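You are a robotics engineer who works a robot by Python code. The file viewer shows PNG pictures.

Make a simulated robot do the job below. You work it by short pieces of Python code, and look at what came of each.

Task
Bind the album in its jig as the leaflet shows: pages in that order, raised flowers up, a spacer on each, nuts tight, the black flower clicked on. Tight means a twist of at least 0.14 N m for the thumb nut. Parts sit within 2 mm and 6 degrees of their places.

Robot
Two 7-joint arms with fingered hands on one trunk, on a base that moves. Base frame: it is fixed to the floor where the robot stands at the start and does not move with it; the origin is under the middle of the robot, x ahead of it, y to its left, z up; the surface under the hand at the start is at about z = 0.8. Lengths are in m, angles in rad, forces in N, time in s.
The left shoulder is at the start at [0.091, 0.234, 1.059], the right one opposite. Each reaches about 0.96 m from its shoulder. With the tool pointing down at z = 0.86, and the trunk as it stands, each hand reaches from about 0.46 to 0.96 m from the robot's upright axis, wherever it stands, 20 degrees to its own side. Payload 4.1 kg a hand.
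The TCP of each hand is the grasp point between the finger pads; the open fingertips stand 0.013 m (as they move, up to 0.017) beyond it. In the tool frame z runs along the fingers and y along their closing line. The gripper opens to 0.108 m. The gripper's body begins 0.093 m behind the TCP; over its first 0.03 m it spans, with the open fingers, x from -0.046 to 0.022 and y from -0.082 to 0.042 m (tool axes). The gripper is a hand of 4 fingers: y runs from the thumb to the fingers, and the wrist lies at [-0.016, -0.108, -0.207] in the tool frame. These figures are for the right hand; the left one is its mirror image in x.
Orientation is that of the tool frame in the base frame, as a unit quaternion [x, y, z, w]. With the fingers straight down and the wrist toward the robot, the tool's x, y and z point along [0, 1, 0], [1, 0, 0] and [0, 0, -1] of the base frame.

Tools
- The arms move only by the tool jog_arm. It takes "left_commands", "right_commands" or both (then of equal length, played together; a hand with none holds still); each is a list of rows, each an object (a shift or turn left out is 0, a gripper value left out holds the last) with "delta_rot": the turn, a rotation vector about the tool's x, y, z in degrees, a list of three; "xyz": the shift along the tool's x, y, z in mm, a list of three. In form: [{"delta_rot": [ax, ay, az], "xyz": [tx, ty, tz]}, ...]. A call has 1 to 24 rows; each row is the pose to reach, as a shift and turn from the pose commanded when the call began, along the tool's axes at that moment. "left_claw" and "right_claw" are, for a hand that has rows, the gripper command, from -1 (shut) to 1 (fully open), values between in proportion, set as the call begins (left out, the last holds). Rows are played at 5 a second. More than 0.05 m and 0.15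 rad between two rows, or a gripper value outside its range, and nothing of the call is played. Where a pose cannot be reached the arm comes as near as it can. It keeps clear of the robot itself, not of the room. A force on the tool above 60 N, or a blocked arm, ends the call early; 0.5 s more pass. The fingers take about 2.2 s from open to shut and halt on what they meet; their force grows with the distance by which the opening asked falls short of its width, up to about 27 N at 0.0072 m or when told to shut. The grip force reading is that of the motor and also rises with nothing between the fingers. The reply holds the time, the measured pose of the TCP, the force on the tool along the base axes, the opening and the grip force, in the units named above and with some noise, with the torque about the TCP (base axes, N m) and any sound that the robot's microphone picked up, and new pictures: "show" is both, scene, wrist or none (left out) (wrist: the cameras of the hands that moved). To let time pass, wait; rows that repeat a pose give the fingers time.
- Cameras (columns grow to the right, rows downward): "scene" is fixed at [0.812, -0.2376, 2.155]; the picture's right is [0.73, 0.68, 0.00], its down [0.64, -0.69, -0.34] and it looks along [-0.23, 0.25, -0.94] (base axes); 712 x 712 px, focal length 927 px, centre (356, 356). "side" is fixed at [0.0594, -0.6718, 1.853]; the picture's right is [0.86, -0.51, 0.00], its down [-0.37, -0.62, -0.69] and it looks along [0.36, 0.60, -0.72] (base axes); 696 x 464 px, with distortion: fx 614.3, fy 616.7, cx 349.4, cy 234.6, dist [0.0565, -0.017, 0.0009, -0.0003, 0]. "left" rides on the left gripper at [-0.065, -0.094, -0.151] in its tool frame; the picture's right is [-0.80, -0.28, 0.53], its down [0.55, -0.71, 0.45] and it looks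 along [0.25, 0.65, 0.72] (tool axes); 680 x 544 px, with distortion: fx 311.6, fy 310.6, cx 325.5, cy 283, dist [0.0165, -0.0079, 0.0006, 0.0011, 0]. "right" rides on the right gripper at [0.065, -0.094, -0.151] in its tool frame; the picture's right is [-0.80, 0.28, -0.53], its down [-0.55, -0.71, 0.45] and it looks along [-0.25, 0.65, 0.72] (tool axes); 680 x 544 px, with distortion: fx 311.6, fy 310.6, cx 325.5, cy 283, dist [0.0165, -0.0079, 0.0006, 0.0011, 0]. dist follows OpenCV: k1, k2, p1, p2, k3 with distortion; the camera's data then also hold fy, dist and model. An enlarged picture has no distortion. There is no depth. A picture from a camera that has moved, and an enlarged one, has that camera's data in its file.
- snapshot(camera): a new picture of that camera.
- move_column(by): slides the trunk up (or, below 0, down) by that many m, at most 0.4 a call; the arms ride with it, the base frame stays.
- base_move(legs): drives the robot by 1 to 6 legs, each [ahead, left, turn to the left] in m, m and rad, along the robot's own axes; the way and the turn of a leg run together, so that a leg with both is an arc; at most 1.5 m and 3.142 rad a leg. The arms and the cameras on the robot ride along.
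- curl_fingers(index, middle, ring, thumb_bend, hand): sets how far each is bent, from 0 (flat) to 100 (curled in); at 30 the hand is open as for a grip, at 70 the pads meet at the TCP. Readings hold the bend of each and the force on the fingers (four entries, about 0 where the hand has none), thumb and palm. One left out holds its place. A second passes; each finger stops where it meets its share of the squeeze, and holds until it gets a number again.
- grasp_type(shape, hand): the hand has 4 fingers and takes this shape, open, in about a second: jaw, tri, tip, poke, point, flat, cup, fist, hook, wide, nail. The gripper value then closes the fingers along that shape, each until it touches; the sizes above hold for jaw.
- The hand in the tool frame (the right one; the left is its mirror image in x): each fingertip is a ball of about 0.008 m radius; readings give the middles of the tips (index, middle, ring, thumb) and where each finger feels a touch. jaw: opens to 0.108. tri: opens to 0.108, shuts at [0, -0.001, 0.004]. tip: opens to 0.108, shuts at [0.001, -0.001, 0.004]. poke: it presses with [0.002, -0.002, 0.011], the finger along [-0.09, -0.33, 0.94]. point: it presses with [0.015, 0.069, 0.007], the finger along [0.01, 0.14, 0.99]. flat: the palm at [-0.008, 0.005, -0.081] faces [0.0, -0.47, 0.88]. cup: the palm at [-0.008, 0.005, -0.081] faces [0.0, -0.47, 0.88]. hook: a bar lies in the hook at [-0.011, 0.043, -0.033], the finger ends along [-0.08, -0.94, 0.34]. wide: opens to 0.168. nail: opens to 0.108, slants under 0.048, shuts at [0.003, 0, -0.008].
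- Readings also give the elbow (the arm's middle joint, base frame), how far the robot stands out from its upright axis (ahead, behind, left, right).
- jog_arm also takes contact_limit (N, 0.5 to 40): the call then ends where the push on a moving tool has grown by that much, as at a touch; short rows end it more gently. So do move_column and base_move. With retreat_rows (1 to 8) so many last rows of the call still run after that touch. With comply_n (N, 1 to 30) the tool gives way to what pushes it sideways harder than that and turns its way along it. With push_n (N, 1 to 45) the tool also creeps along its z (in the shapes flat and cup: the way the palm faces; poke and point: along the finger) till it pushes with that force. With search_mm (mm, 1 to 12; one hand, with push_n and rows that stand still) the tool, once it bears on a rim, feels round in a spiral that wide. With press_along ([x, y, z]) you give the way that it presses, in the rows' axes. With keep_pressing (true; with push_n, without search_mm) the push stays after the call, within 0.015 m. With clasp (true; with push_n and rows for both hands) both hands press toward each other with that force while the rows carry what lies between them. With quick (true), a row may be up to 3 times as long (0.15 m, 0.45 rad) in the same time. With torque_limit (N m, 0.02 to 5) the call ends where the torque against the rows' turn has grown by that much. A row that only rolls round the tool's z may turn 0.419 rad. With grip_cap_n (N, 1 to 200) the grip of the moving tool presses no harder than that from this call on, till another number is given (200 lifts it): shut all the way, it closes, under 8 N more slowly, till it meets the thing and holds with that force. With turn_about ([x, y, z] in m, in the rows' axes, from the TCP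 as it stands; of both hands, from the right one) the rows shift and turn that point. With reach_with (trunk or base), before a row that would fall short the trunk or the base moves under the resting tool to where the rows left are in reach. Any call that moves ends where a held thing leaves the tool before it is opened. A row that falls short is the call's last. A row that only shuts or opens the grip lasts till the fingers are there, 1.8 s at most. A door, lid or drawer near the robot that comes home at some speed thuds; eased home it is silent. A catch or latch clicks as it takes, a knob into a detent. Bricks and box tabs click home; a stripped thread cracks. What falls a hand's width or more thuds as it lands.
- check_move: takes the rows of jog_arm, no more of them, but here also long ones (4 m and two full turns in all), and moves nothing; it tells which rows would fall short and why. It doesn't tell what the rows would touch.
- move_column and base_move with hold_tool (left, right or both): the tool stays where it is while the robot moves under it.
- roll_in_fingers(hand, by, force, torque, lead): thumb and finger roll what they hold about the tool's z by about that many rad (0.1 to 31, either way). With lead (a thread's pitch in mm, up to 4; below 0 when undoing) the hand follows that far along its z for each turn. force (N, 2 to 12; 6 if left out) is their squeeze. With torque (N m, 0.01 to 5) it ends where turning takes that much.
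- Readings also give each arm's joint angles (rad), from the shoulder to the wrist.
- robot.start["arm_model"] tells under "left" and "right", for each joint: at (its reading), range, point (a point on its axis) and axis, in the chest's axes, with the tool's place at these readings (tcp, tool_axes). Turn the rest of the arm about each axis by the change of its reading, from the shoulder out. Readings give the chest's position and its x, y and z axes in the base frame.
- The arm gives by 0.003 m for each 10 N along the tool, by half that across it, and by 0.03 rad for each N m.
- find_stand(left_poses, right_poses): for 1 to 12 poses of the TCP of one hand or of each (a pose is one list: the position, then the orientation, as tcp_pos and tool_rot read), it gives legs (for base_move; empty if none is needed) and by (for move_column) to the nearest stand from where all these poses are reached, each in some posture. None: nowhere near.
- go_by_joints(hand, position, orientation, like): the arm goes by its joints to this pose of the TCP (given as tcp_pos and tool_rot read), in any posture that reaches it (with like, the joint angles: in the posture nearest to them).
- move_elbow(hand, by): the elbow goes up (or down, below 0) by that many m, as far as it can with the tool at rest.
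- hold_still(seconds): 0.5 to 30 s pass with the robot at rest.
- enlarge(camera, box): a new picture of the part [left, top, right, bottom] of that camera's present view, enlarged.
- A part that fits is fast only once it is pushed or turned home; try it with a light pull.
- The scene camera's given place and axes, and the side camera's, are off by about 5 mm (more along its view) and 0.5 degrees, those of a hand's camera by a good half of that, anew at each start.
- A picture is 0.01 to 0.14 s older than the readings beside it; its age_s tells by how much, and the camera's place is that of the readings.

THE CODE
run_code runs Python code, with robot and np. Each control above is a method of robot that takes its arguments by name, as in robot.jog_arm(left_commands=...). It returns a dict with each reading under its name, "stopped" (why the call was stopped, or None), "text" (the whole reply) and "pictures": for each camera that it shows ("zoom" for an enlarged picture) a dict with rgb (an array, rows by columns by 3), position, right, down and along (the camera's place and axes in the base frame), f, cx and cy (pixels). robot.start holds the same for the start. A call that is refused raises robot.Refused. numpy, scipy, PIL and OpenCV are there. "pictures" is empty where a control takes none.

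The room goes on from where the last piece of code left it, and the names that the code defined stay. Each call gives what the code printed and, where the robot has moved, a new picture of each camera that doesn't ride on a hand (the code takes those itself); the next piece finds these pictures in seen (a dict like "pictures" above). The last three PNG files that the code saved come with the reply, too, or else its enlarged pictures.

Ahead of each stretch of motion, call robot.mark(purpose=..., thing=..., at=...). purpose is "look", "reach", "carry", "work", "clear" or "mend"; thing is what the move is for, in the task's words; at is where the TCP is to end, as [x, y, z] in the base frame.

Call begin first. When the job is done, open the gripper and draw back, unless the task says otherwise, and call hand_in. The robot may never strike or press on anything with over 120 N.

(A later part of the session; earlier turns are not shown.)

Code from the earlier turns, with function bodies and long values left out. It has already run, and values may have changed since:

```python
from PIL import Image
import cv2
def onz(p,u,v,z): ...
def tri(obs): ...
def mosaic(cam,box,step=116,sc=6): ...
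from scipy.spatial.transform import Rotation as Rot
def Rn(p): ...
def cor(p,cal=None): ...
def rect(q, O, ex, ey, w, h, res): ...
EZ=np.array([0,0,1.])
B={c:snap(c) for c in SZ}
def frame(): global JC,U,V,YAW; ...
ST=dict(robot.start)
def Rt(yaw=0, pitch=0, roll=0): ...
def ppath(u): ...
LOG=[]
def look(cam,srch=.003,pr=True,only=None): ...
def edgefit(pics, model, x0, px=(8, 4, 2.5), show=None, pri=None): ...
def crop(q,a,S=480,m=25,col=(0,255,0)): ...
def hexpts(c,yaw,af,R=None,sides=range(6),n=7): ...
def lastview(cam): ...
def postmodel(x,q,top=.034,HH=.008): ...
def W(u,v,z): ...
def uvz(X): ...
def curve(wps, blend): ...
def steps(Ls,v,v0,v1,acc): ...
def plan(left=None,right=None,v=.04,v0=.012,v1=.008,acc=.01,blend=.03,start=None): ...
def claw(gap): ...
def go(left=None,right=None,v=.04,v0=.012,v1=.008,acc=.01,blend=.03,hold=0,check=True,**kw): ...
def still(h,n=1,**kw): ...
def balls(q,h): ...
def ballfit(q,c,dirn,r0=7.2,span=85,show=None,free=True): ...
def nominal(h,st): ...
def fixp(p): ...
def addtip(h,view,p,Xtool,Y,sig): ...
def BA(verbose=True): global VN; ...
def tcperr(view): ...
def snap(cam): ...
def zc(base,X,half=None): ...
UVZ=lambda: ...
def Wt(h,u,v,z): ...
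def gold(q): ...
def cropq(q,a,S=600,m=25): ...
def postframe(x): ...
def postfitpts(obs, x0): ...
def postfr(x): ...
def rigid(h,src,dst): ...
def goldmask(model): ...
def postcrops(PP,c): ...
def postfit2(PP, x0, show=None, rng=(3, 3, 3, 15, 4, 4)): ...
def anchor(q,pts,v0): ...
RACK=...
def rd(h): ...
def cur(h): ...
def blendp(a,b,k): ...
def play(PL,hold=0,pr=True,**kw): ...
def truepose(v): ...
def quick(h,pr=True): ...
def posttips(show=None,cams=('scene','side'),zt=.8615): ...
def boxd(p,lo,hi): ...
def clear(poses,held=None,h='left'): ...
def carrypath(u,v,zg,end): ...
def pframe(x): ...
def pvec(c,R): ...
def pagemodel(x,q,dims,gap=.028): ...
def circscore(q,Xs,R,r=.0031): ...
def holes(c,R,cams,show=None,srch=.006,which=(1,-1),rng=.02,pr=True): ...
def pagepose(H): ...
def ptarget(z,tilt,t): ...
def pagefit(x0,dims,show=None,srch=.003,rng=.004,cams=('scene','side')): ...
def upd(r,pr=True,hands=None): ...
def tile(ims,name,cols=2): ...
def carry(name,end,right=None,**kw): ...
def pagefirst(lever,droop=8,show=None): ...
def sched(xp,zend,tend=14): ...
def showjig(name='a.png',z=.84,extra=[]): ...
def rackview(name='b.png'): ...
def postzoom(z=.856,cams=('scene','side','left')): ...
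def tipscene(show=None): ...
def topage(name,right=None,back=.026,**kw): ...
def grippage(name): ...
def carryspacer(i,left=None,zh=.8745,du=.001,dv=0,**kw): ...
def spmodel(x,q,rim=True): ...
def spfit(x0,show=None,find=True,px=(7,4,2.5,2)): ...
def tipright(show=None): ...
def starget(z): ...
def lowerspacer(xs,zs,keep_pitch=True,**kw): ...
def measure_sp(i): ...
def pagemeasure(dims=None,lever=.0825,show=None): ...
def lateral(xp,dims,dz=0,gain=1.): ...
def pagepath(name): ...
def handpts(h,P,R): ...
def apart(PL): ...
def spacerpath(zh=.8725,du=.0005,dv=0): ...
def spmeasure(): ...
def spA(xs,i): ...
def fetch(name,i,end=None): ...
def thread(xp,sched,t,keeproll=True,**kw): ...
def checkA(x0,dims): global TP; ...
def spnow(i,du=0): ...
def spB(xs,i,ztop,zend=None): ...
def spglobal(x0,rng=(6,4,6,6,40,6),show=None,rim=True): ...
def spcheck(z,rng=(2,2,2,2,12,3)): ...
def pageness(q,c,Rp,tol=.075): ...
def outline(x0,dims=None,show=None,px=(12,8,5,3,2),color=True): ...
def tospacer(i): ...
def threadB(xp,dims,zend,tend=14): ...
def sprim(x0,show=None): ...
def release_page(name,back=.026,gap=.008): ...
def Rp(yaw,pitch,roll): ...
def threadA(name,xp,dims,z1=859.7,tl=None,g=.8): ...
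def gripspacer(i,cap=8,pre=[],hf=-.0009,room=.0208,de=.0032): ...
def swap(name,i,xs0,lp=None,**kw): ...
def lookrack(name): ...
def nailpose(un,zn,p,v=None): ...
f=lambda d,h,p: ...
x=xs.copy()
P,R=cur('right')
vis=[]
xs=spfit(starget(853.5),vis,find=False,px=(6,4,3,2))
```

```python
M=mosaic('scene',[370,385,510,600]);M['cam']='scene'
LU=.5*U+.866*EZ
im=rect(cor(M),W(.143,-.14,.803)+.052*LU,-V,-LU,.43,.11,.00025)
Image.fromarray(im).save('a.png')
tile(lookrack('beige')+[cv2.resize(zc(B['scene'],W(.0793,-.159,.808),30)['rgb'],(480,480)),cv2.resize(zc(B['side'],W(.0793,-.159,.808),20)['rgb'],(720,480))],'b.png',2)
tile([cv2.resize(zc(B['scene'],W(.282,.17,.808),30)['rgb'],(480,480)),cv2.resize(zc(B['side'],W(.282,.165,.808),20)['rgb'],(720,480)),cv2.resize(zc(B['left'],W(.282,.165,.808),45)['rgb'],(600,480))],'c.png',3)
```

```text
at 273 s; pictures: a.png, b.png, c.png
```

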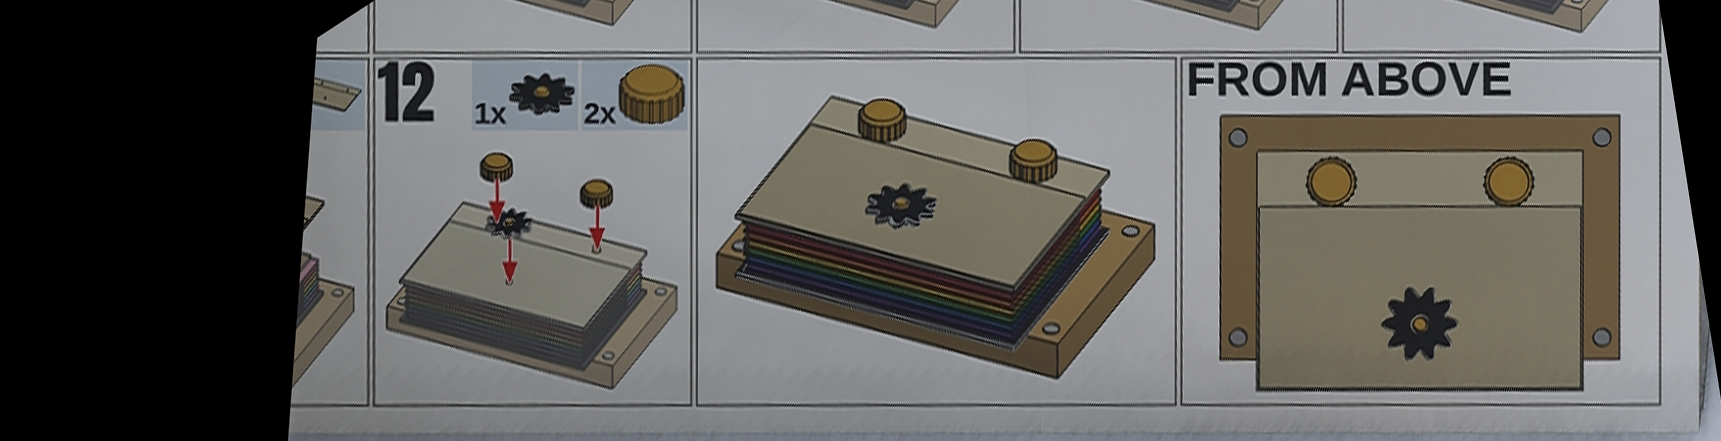

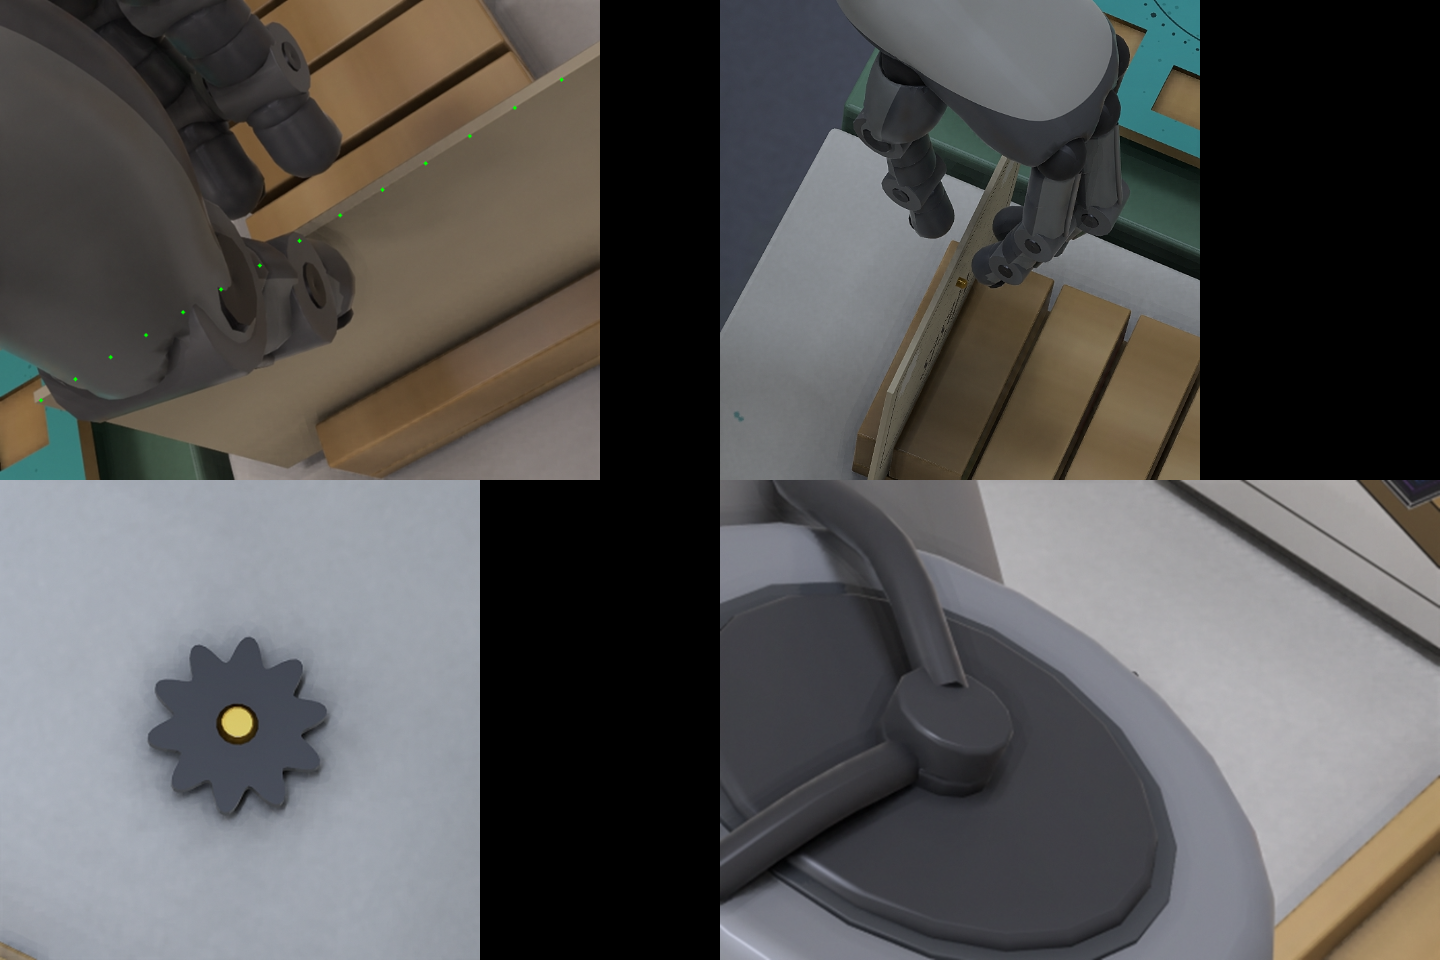

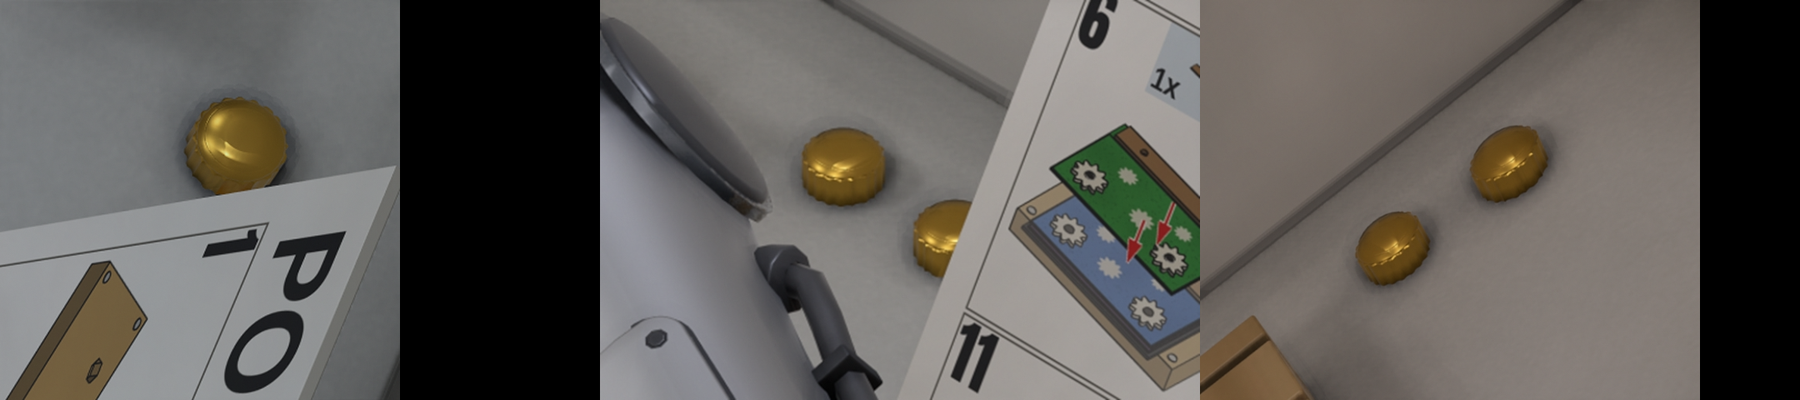

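```python
NUTP=dict(left=cor(zc(B['left'],W(.282,.165,.808),45)),side=cor(zc(B['side'],W(.282,.165,.808),39)),scene=cor(zc(B['scene'],W(.282,.17,.808))))
P,R=cur('right')
rt=[(W(*(uvz(P)[:2]),.90),blendp((P,R),(P,Rt()),.4)[1]),(W(.045,-.16,.912),Rt()),(W(.065,-.255,.895),Rt())]
fetch('beige',rt,end=(W(-.063,0,.895),Rp(-.5,89,1.5)))
showjig(z=.875)
```

```text
t 274.4 stopped: None {}
  left [-22.9 277.7 910.6] ypr [ 1.6 -0.1 -0.1] F [-0.6 -0.3 -0.3] gap 0.0121 grip 0.0 [0.1, 0.0, 0.0, 0.0, 0.1] q [ 0.41  1.33 -0.82  2.22  0.52 -1.13  1.31]
t 275.5 stopped: None {'left_mean force': [0.07, 0.03, 0.9]}
  left [-21.  277.6 911.4] ypr [ 1.6 -0.1 -0.1] F [-0.2  0.3  1.1] gap 0.0 grip 14.9 [0.0, 0.0, 0.0, 0.0, 0.0] q [ 0.42  1.33 -0.81  2.22  0.52 -1.13  1.31]
[[-0.0093, 0.0039, 0.004], [0.0091, 0.0043, 0.0036], [0.0269, -0.0073, -0.0614], [-0.0021, -0.0045, 0.0018]] None
Traceback (most recent call last):
  File "code133", line 4, in <module>
    fetch('beige',rt,end=(W(-.063,0,.895),Rp(-.5,89,1.5)))
    ~~~~~^^^^^^^^^^^^^^^^^^^^^^^^^^^^^^^^^^^^^^^^^^^^^^^^^
  File "code64", line 5, in fetch
    grippage(name)
    ~~~~~~~~^^^^^^
  File "code50", line 18, in grippage
    assert ST['left_finger forces'][4]>3
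           ^^^^^^^^^^^^^^^^^^^^^^^^^^^^^
AssertionError
at 276 s; pictures: scene, side, 1589_zoom.png, 1590_zoom.png, 1591_zoom.png
```

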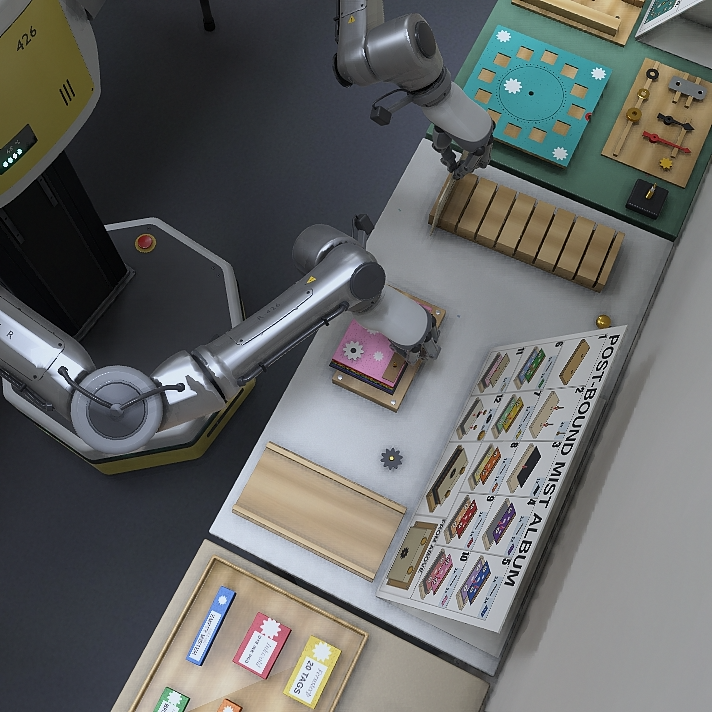

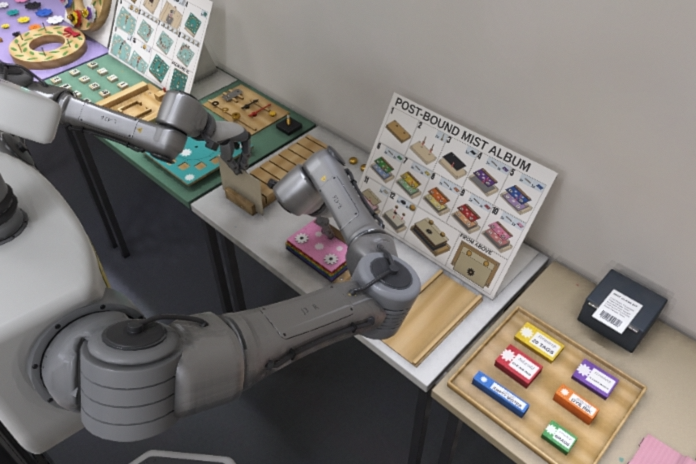

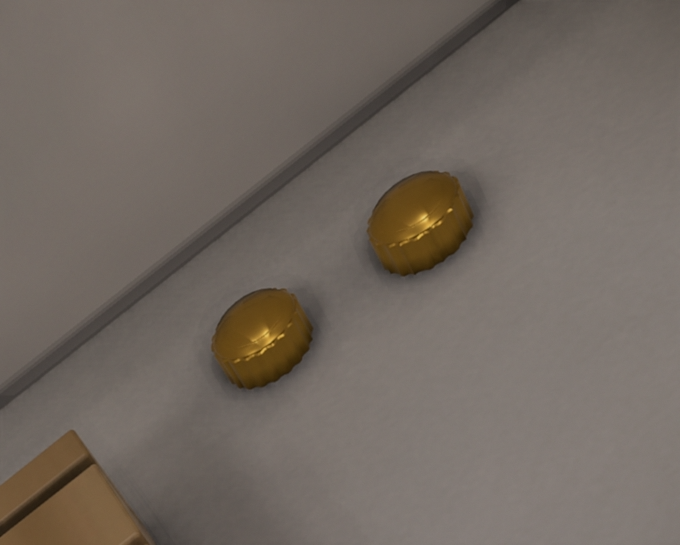

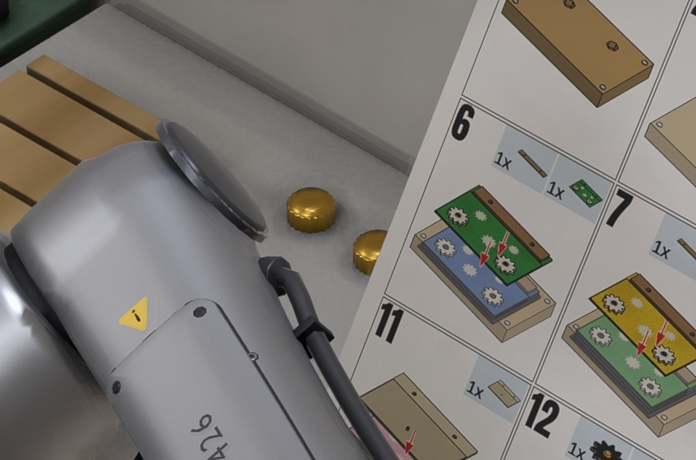

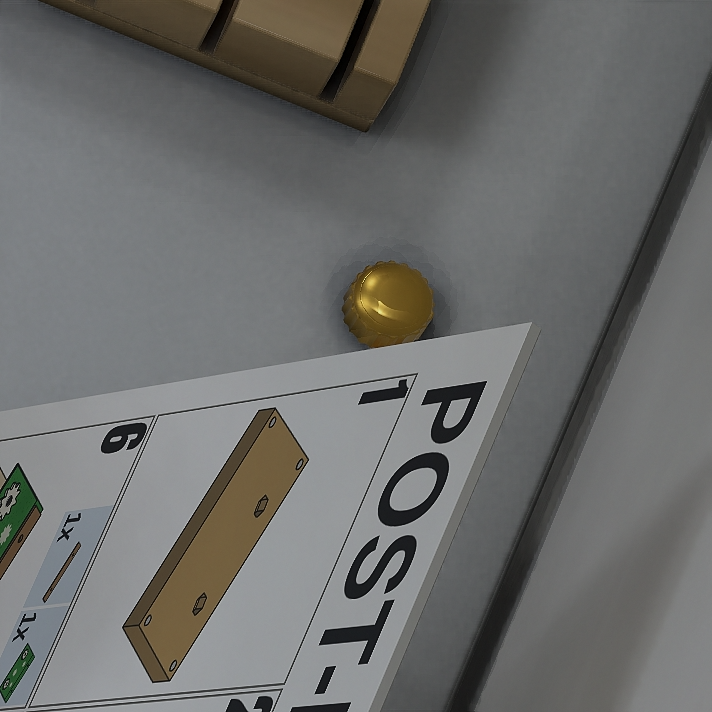

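```python
u,v,z=RACK['beige']
B['left']=snap('left')
tile([cv2.resize(zc(B['left'],W(u,v,z-.01),60)['rgb'],(750,600)),cv2.resize(zc(B['scene'],W(u,v,z-.01),40)['rgb'],(600,600)),cv2.resize(zc(B['side'],W(u,v,z-.02),39)['rgb'],(750,500)),cv2.resize(B['left']['rgb'],(625,500))],'b.png',2)
print(ST['left_bend'])
for l in LOG:
    if l['left_finger_force']>10 and l['t']>150:print(l['t'],l['left_bend'],l['left_finger forces'],l['left_fingertips'][0],l['left_fingertips'][1],l['left_fingertips'][3])
```

```text
[70.0, 71.0, 96.0, 70.0]
160.1 [70.0, 70.0, 96.0, 70.0] [1.8, 3.3, 0.0, 0.0, 5.1, 0.0] [-0.0098, 0.0073, 0.0035] [0.0098, 0.0062, 0.004] [-0.0009, -0.0072, 0.0028]
165.7 [70.0, 71.0, 100.0, 70.0] [6.9, 5.6, 0.1, 0.0, 12.7, 0.0] [-0.0089, 0.007, 0.0038] [0.0105, 0.0048, 0.0046] [-0.0014, -0.006, 0.0032]
166.8 [70.0, 71.0, 100.0, 70.0] [6.9, 5.6, 0.1, 0.0, 12.6, 0.1] [-0.0089, 0.007, 0.0038] [0.0105, 0.0048, 0.0046] [-0.0014, -0.006, 0.0032]
167.9 [70.0, 71.0, 100.0, 71.0] [6.2, 5.7, 0.0, 0.0, 11.9, 0.0] [-0.0089, 0.007, 0.0038] [0.0105, 0.0048, 0.0046] [-0.0014, -0.006, 0.0032]
170.1 [70.0, 71.0, 100.0, 74.0] [0.0, 0.0, 0.1, 0.0, 0.1, 0.1] [-0.0089, 0.007, 0.0038] [0.0101, 0.0031, 0.0024] [-0.0028, -0.0013, 0.0]
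188.7 [70.0, 70.0, 96.0, 71.0] [4.2, 4.0, 0.1, 0.0, 8.3, 0.0] [-0.0099, 0.0066, 0.0037] [0.0085, 0.0065, 0.0041] [-0.0005, -0.0073, 0.0028]
194.6 [70.0, 71.0, 100.0, 70.0] [6.7, 5.4, 0.1, 0.1, 12.1, 0.1] [-0.0099, 0.0066, 0.0037] [0.0098, 0.0052, 0.0033] [-0.0005, -0.0073, 0.0028]
195.5 [70.0, 71.0, 100.0, 70.0] [6.2, 5.8, 0.0, 0.0, 12.1, 0.0] [-0.0099, 0.0066, 0.0037] [0.0098, 0.0052, 0.0033] [-0.001, -0.0059, 0.0022]
196.6 [70.0, 71.0, 100.0, 71.0] [6.3, 5.2, 0.0, 0.0, 11.8, 0.1] [-0.009, 0.0058, 0.0045] [0.0098, 0.0052, 0.0033] [-0.0008, -0.0064, 0.0026]
198.5 [70.0, 70.0, 100.0, 70.0] [5.4, 6.1, 0.0, 0.0, 11.6, 0.0] [-0.0096, 0.0059, 0.004] [0.0093, 0.0061, 0.0039] [-0.0008, -0.0073, 0.0028]
199.2 [70.0, 70.0, 100.0, 70.0] [6.0, 5.5, 0.1, 0.0, 11.7, 0.1] [-0.0096, 0.0059, 0.004] [0.0093, 0.0061, 0.0039] [-0.0011, -0.0067, 0.002]
216.0 [70.0, 71.0, 99.0, 70.0] [7.4, 5.5, 0.1, 0.0, 13.0, 0.1] [-0.0092, 0.0055, 0.0034] [0.0105, 0.0061, 0.0023] [-0.0011, -0.0069, 0.0028]
221.7 [70.0, 71.0, 100.0, 70.0] [6.6, 5.0, 0.0, 0.1, 11.8, 0.0] [-0.0092, 0.0055, 0.0034] [0.01, 0.0054, 0.0041] [-0.001, -0.0065, 0.0018]
223.2 [70.0, 71.0, 100.0, 70.0] [6.7, 4.5, 0.1, 0.0, 11.5, 0.0] [-0.0092, 0.0055, 0.0034] [0.01, 0.0054, 0.0041] [-0.0015, -0.0065, 0.0036]
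224.7 [70.0, 71.0, 100.0, 70.0] [6.6, 5.1, 0.1, 0.0, 11.7, 0.0] [-0.0092, 0.0055, 0.0034] [0.01, 0.0054, 0.0041] [-0.0015, -0.0065, 0.0036]
241.0 [70.0, 71.0, 96.0, 70.0] [5.2, 4.3, 0.0, 0.1, 9.5, 0.0] [-0.009, 0.0055, 0.0054] [0.0082, 0.0069, 0.0036] [-0.0008, -0.0072, 0.0029]
246.7 [70.0, 71.0, 100.0, 70.0] [6.8, 5.2, 0.0, 0.0, 12.2, 0.1] [-0.0094, 0.0065, 0.0035] [0.0103, 0.0059, 0.004] [-0.001, -0.0064, 0.0027]
247.6 [70.0, 71.0, 100.0, 70.0] [6.7, 5.2, 0.1, 0.0, 12.1, 0.0] [-0.0094, 0.0065, 0.0035] [0.0103, 0.0059, 0.004] [-0.001, -0.0064, 0.0027]
248.9 [70.0, 71.0, 100.0, 70.0] [6.7, 5.2, 0.1, 0.0, 12.0, 0.0] [-0.0094, 0.0065, 0.0035] [0.0103, 0.0059, 0.004] [-0.001, -0.0064, 0.0027]
250.4 [70.0, 71.0, 100.0, 71.0] [6.5, 5.1, 0.0, 0.0, 11.7, 0.1] [-0.0098, 0.006, 0.0053] [0.0103, 0.0059, 0.004] [-0.001, -0.0064, 0.0027]
275.5 [70.0, 71.0, 96.0, 70.0] [0.0, 0.0, 0.0, 0.0, 0.0, 0.0] [-0.0093, 0.0039, 0.004] [0.0091, 0.0043, 0.0036] [-0.0021, -0.0045, 0.0018]
at 276 s; pictures: b.png
```

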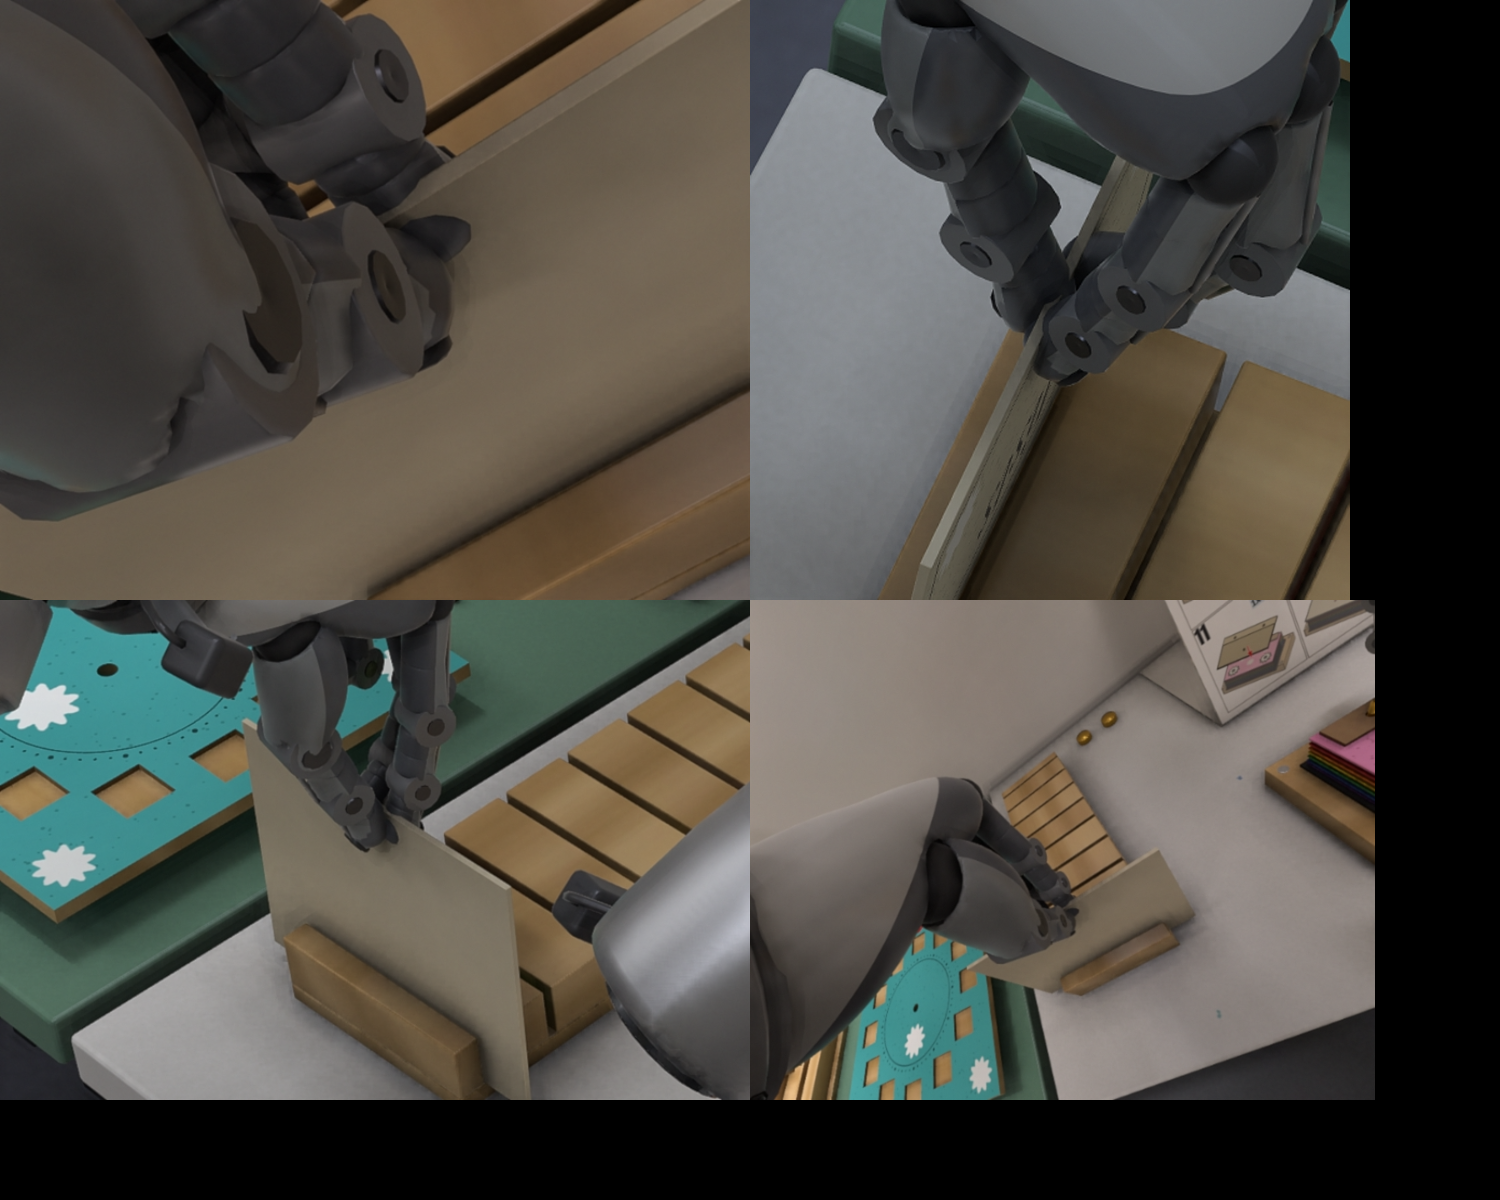

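```python
robot.mark(purpose='mend',thing='beige front cover',at=cur('left')[0].tolist())
still('left',1,left_claw=claw(.008));print(ST['left_fingertips'],ST.get('left_touch'))
still('left',1,left_claw=-1,grip_cap_n=7.5);print(ST['left_fingertips'],ST.get('left_touch'))
B['left']=snap('left')
tile([cv2.resize(zc(B['left'],W(u,v,z-.01),60)['rgb'],(750,600)),cv2.resize(zc(B['scene'],W(u,v,z-.01),40)['rgb'],(600,600))],'b.png',2)
```

```text
t 276.7 stopped: None {'left_mean force': [0.06, -0.04, 1.73]}
  left [-22.  279.3 909.3] ypr [ 1.6 -0.1 -0.1] F [-0.2 -0.2  0.7] gap 0.008 grip 0.0 [0.1, 0.1, 0.0, 0.0, 0.0] q [ 0.41  1.33 -0.82  2.22  0.52 -1.13  1.31]
[[-0.0098, 0.0125, 0.004], [0.0092, 0.0114, 0.0039], [0.0273, -0.0087, -0.0597], [0.0001, -0.0129, 0.0035]] None
t 277.7 stopped: None {'left_mean force': [-0.05, -0.2, 1.3]}
  left [-21.4 277.3 911.8] ypr [ 1.6 -0.1 -0.1] F [-2.4 -1.3  6.8] gap 0.0 grip 7.5 [1.5, 1.5, 0.1, 0.0, 3.2] q [ 0.42  1.33 -0.81  2.22  0.52 -1.13  1.31]
[[-0.0096, 0.0048, 0.0048], [0.0087, 0.0051, 0.0037], [0.0272, -0.0066, -0.0618], [-0.0021, -0.0041, 0.0026]] [[-0.0083, 0.002, 0.0051], [0.0097, 0.0021, 0.0037], None, [-0.0016, -0.0012, 0.0029]]
at 278 s; pictures: scene, side, b.png
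```

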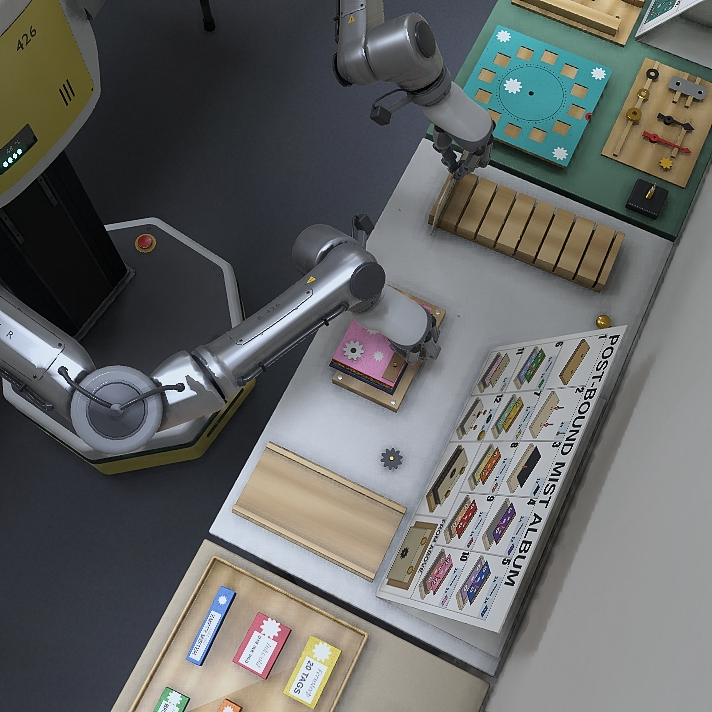

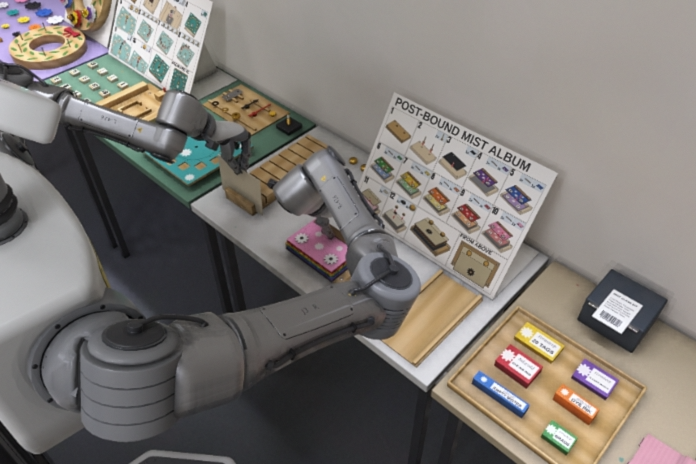

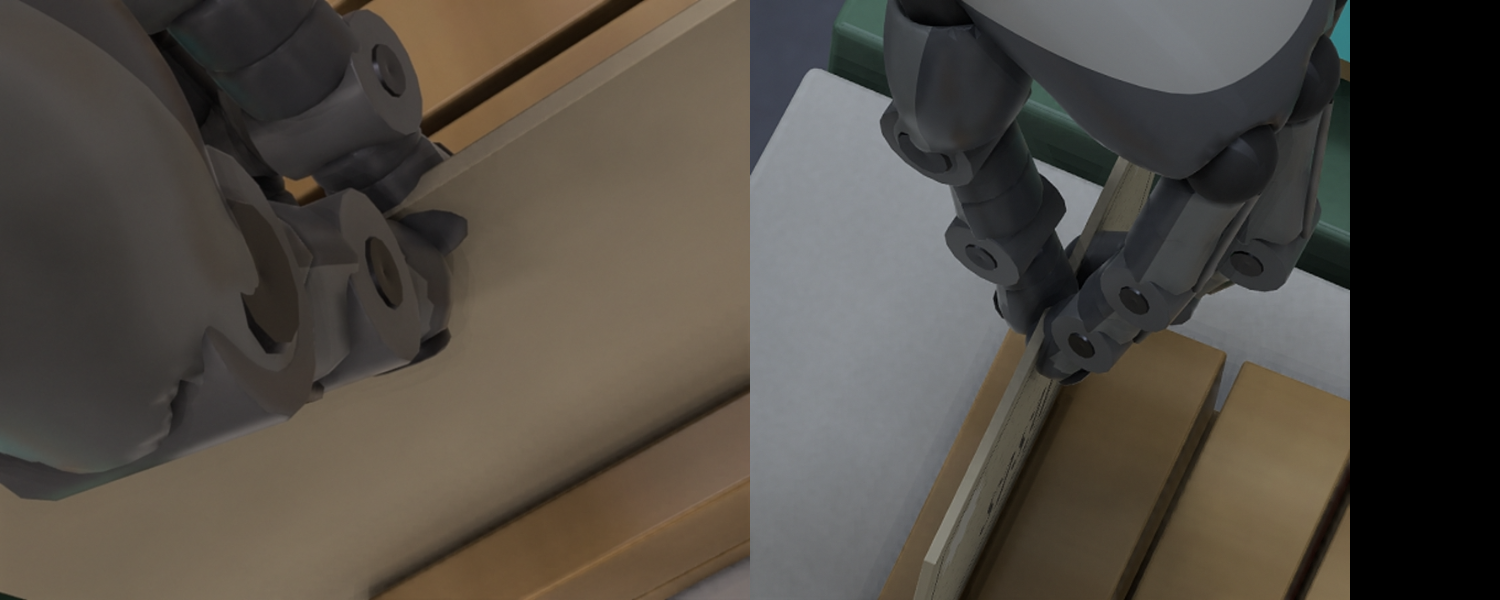

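```python
for i in range(5):
    r=robot.snapshot(camera='side');print({k:v for k,v in r.items() if k in('t','left_finger forces','left_fingertips','left_contact_force','left_touch','left_finger_force')})
print(list(r.keys()))
for l in LOG:
    if l['left_finger_force']>5 and 40<l['t']<80:print(l['t'],l['left_finger_force'],l['left_finger forces'],l['left_fingertips'][0],l['left_fingertips'][1],l['left_fingertips'][3],l['left_contact_force'])
```

```text
{}
{}
{}
{}
{}
['stopped', 'text', 'taken', 'pictures']
41.9 15.1 [5.5, 3.7, 0.0, 0.0, 9.0, 0.0] [-0.01, 0.0056, 0.0039] [0.0089, 0.0057, 0.0037] [-0.0005, -0.0074, 0.003] [0.8, 0.8, 0.7]
47.7 15.2 [7.8, 5.0, 0.0, 0.0, 13.1, 0.0] [-0.0099, 0.005, 0.0038] [0.0094, 0.0061, 0.0039] [-0.002, -0.0072, 0.0031] [0.0, -1.2, -1.4]
49.2 15.0 [7.0, 5.1, 0.0, 0.0, 12.3, 0.1] [-0.01, 0.0055, 0.0059] [0.0094, 0.0061, 0.0039] [-0.0009, -0.0064, 0.0013] [0.7, 0.2, 0.0]
51.7 15.1 [6.5, 6.1, 0.1, 0.0, 12.8, 0.1] [-0.0096, 0.0061, 0.0038] [0.0083, 0.0061, 0.0037] [-0.0009, -0.0064, 0.0013] [0.0, -0.3, 0.1]
61.1 15.4 [3.4, 2.9, 0.0, 0.1, 6.3, 0.0] [-0.0082, 0.005, 0.004] [0.0089, 0.0052, 0.0034] [-0.0009, -0.009, 0.0037] [-0.5, 0.1, 0.2]
66.8 15.3 [7.2, 6.2, 0.1, 0.1, 13.4, 0.0] [-0.01, 0.005, 0.0037] [0.0089, 0.0041, 0.0044] [-0.0005, -0.0078, 0.0033] [0.5, 0.1, -0.1]
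69.7 15.2 [7.4, 6.6, 0.0, 0.0, 13.5, 0.0] [-0.0083, 0.0035, 0.0042] [0.0089, 0.0041, 0.0044] [-0.0011, -0.0092, 0.0032] [0.5, -0.8, 0.3]
71.8 15.0 [2.5, 1.9, 0.0, 0.0, 4.6, 0.1] [-0.0087, 0.0036, 0.0039] [0.0087, 0.0038, 0.0043] [-0.001, -0.0102, 0.0033] [-0.2, 0.2, -0.9]
at 278 s; pictures: none, as the robot has not moved
```

```python
P,R=cur('left')
robot.mark(purpose='carry',thing='beige front cover',at=W(-.063,0,.895).tolist())
r=play({'left':[(P+[0,0,h],R) for h in(.002,.005,.009,.014)]},grip_cap_n=12)
print(ST['left_fingertips'],ST.get('left_touch'))
B['left']=snap('left')
tile([cv2.resize(zc(B['left'],W(u,v,z),60)['rgb'],(625,500)),cv2.resize(zc(B['scene'],W(u,v,z),40)['rgb'],(500,500)),cv2.resize(zc(B['side'],W(u,v,z-.02),39)['rgb'],(750,500))],'b.png',3)
```

```text
t 279.2 stopped: None {}
  left [-21.9 278.7 924.7] ypr [ 1.6 -0.1 -0.1] F [0.4 0.4 0.1] gap 0.0 grip 12.6 [0.0, 0.1, 0.1, 0.1, 0.1] q [ 0.43  1.35 -0.8   2.23  0.56 -1.14  1.31]
[[-0.0107, 0.0022, 0.0031], [0.0097, -0.003, -0.0002], [0.0263, -0.0039, -0.0707], [-0.0041, 0.0055, -0.0007]] None
at 280 s; pictures: scene, side, b.png
```

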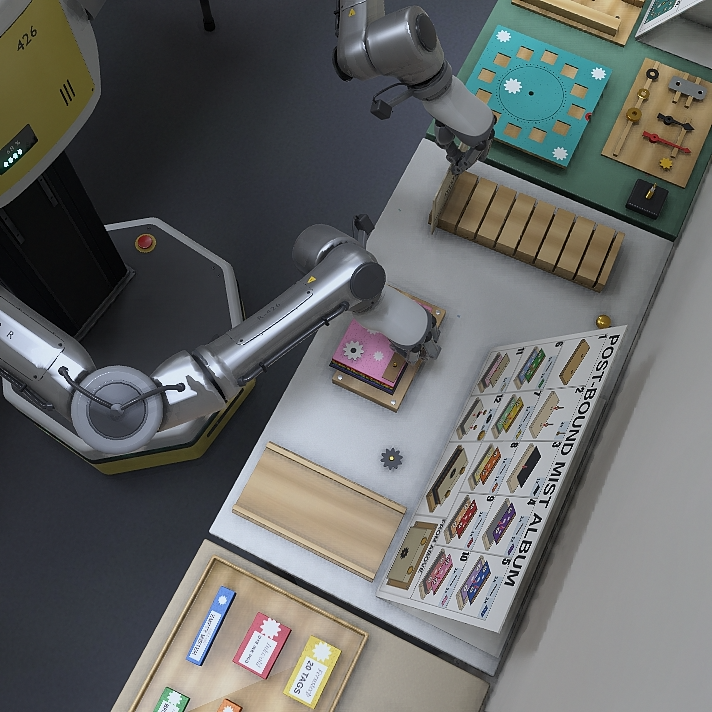

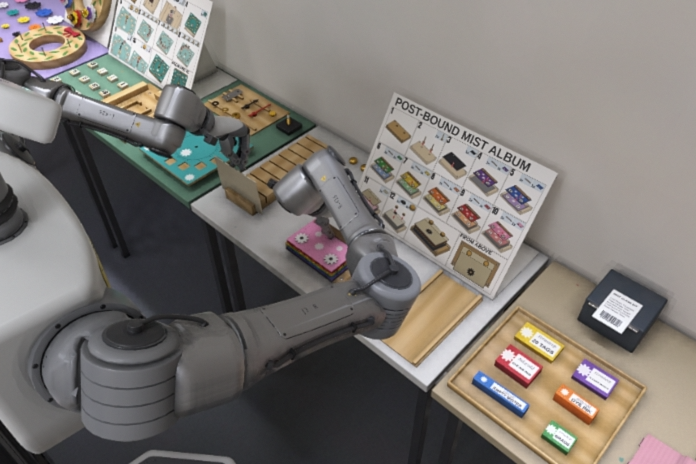

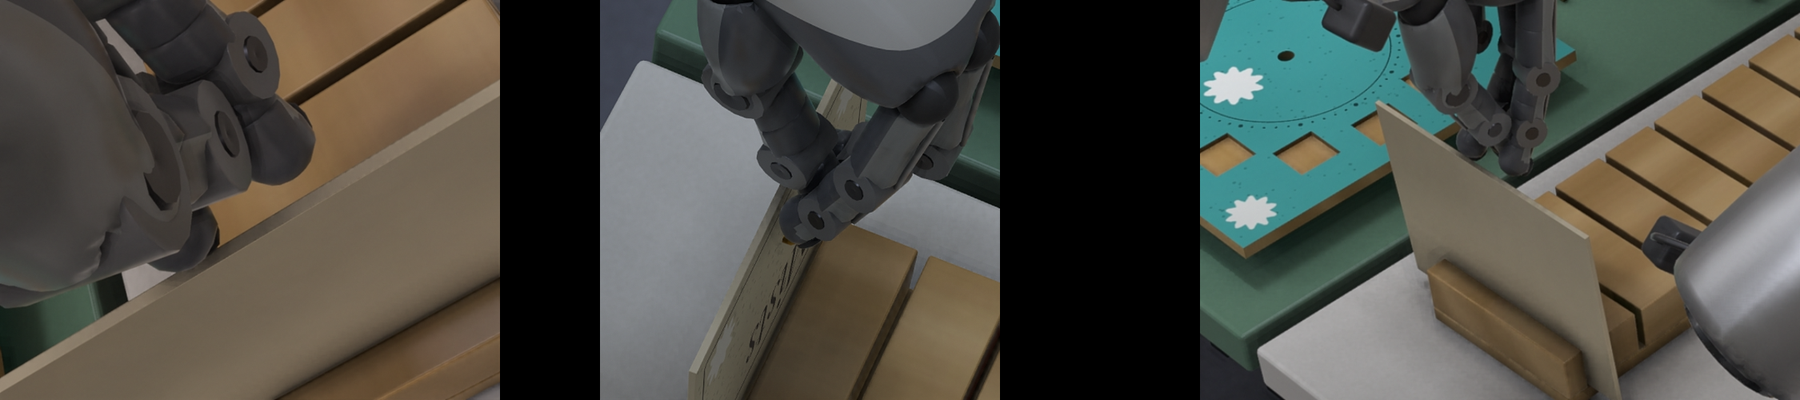

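```python
ims=[]
q1=cor(zc(B['scene'],W(-.025,.277,.87),66));q2=cor(zc(B['side'],W(-.025,.277,.87),45));q3=cor(zc(B['left'],W(-.025,.23,.87),110))
tile([q1['rgb'],cv2.resize(q2['rgb'],(1068,712)),q3['rgb']],'b.png',2)
print(q1['rgb'].shape,q2['rgb'].shape)
```

```text
(712, 712, 3) (460, 696, 3)
at 282 s; pictures: b.png
```

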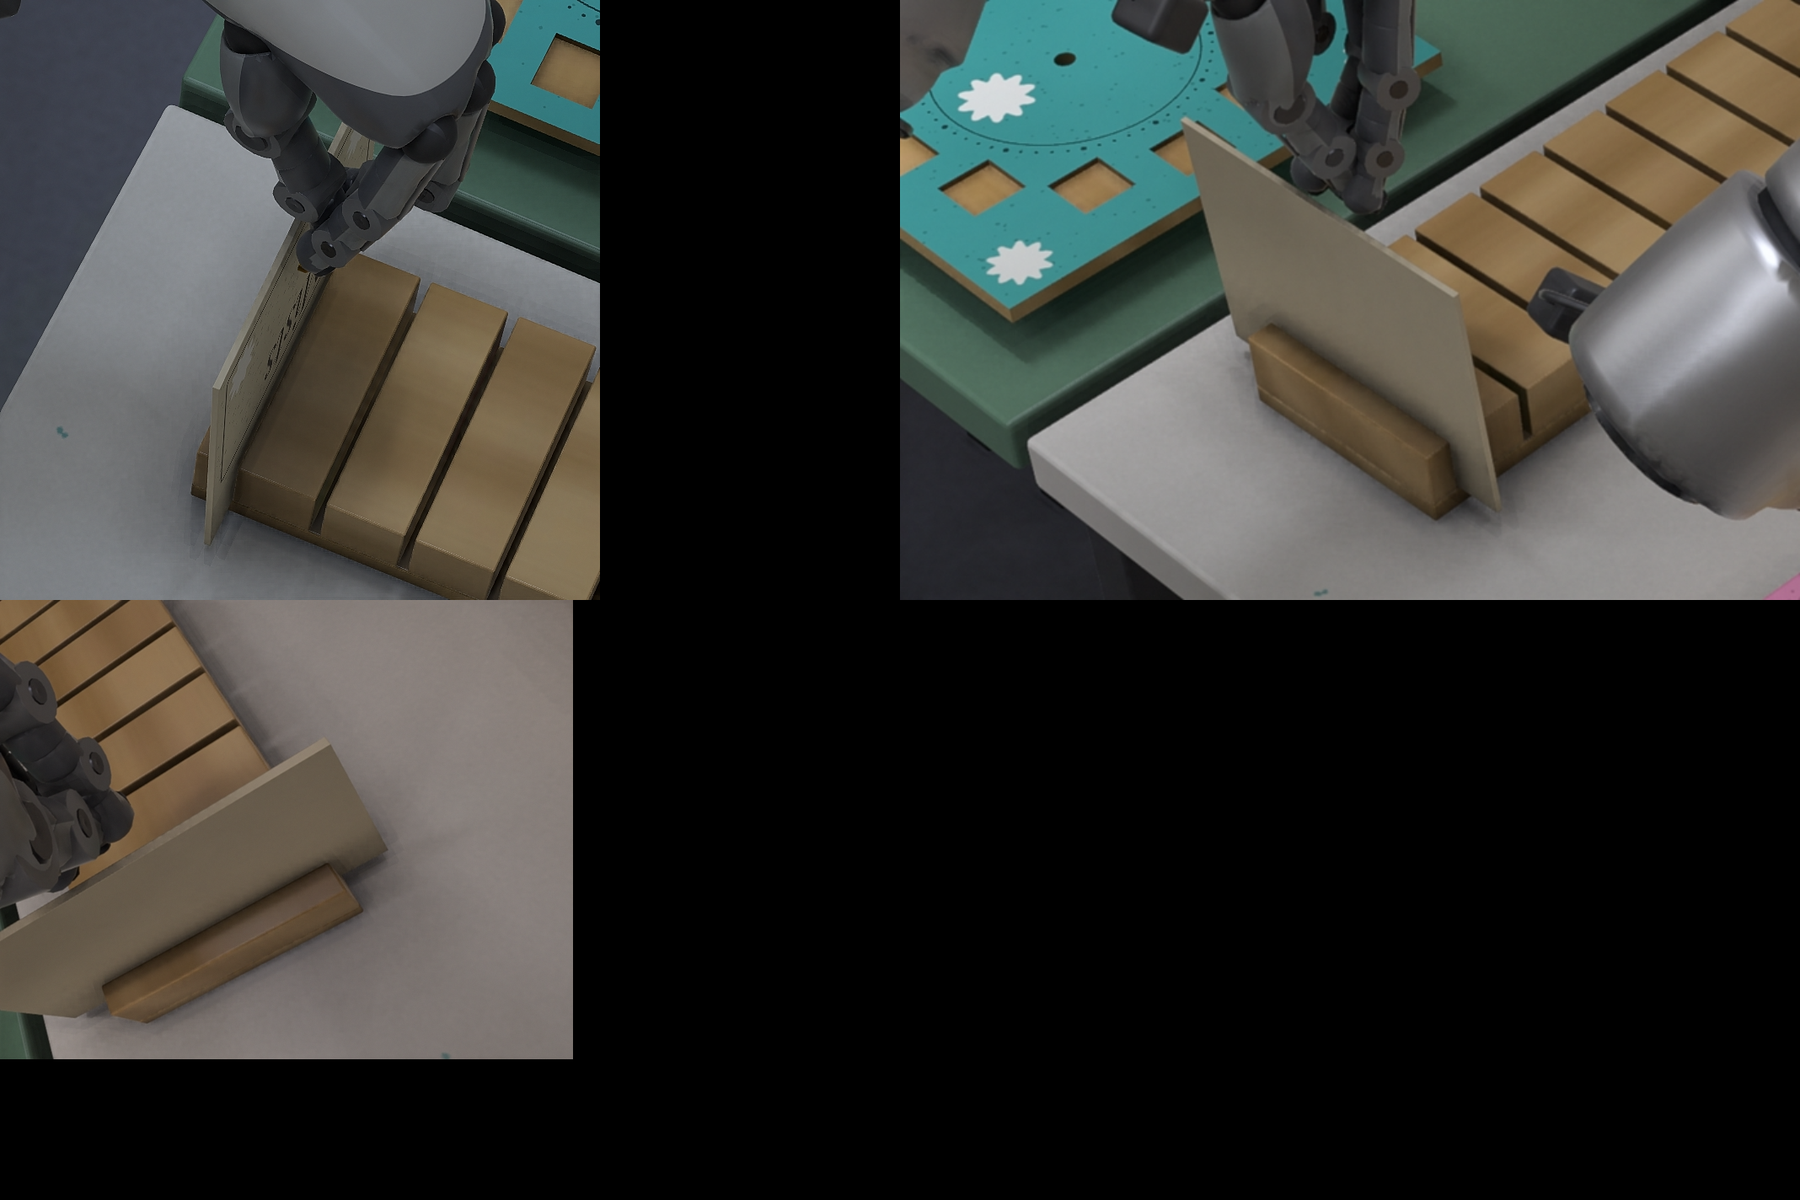

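```python
k=1800/2136
sd=lambda x,y:((x-900)/k*696/1068,y/k*460/712)
X,res=tri([(q1,218/k,389/k),(q2,*sd(1455,294)),(q3,327/k,141/k)]);print(uvz(X)*1e3,np.round(res,5))
X2,res=tri([(q1,208/k,544/k),(q2,*sd(1498,507)),(q3,386/k,250/k)]);print(uvz(X2)*1e3,np.round(res,5))
print(uvz(onz(q2,*sd(1185,120),X[2]))*1e3)
def boxm(x,q):
    c=W(*(np.array(x[:3])*1e-3));R=UVZ().T@Rot.from_euler('ZYX',x[3:6],degrees=True).as_matrix();e=R.T@(q['position']-c);t=.0012;w=.0734;P=[];T=[]
    for s in np.linspace(-.07,.07,30):
        if abs(s)<.025 or (q['cam']!='side' and s>0):continue
        for k_ in(1,-1):P.append([k_*t,s,0]);T.append([0,1,0])
    for h in np.linspace(.004,.1,14):
        for k_ in(1,-1):P.append([k_*t,-w,-h]);T.append([0,0,1])
        if q['cam']=='side' and h<.08:P.append([-t,w,-h]);T.append([0,0,1])
    return c+np.array(P)@R.T,np.array(T)@R.T
p=uvz(X)*1e3;vis=[]
x,e=edgefit([q1,q2],boxm,[p[0]-2,p[1]+73.4,p[2],1.6,-np.degrees(np.arctan2((uvz(X2)-uvz(X))[0],(X-X2)[2])),0],px=(3,2,1.5),show=vis);print(x,e)
tile(vis,'b.png',2)
```

```text
[-28.2894 207.0687 915.6   ] [0.0004 0.0004 0.0004]
[-22.918  207.4782 808.6548] [0.0006 0.0008 0.001 ]
[-32.3757 352.6211 915.6   ]
[-30.8498 279.5855 916.4089   1.669   -3.0819   0.2374] 0.15922788428923215
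at 282 s; pictures: b.png
```

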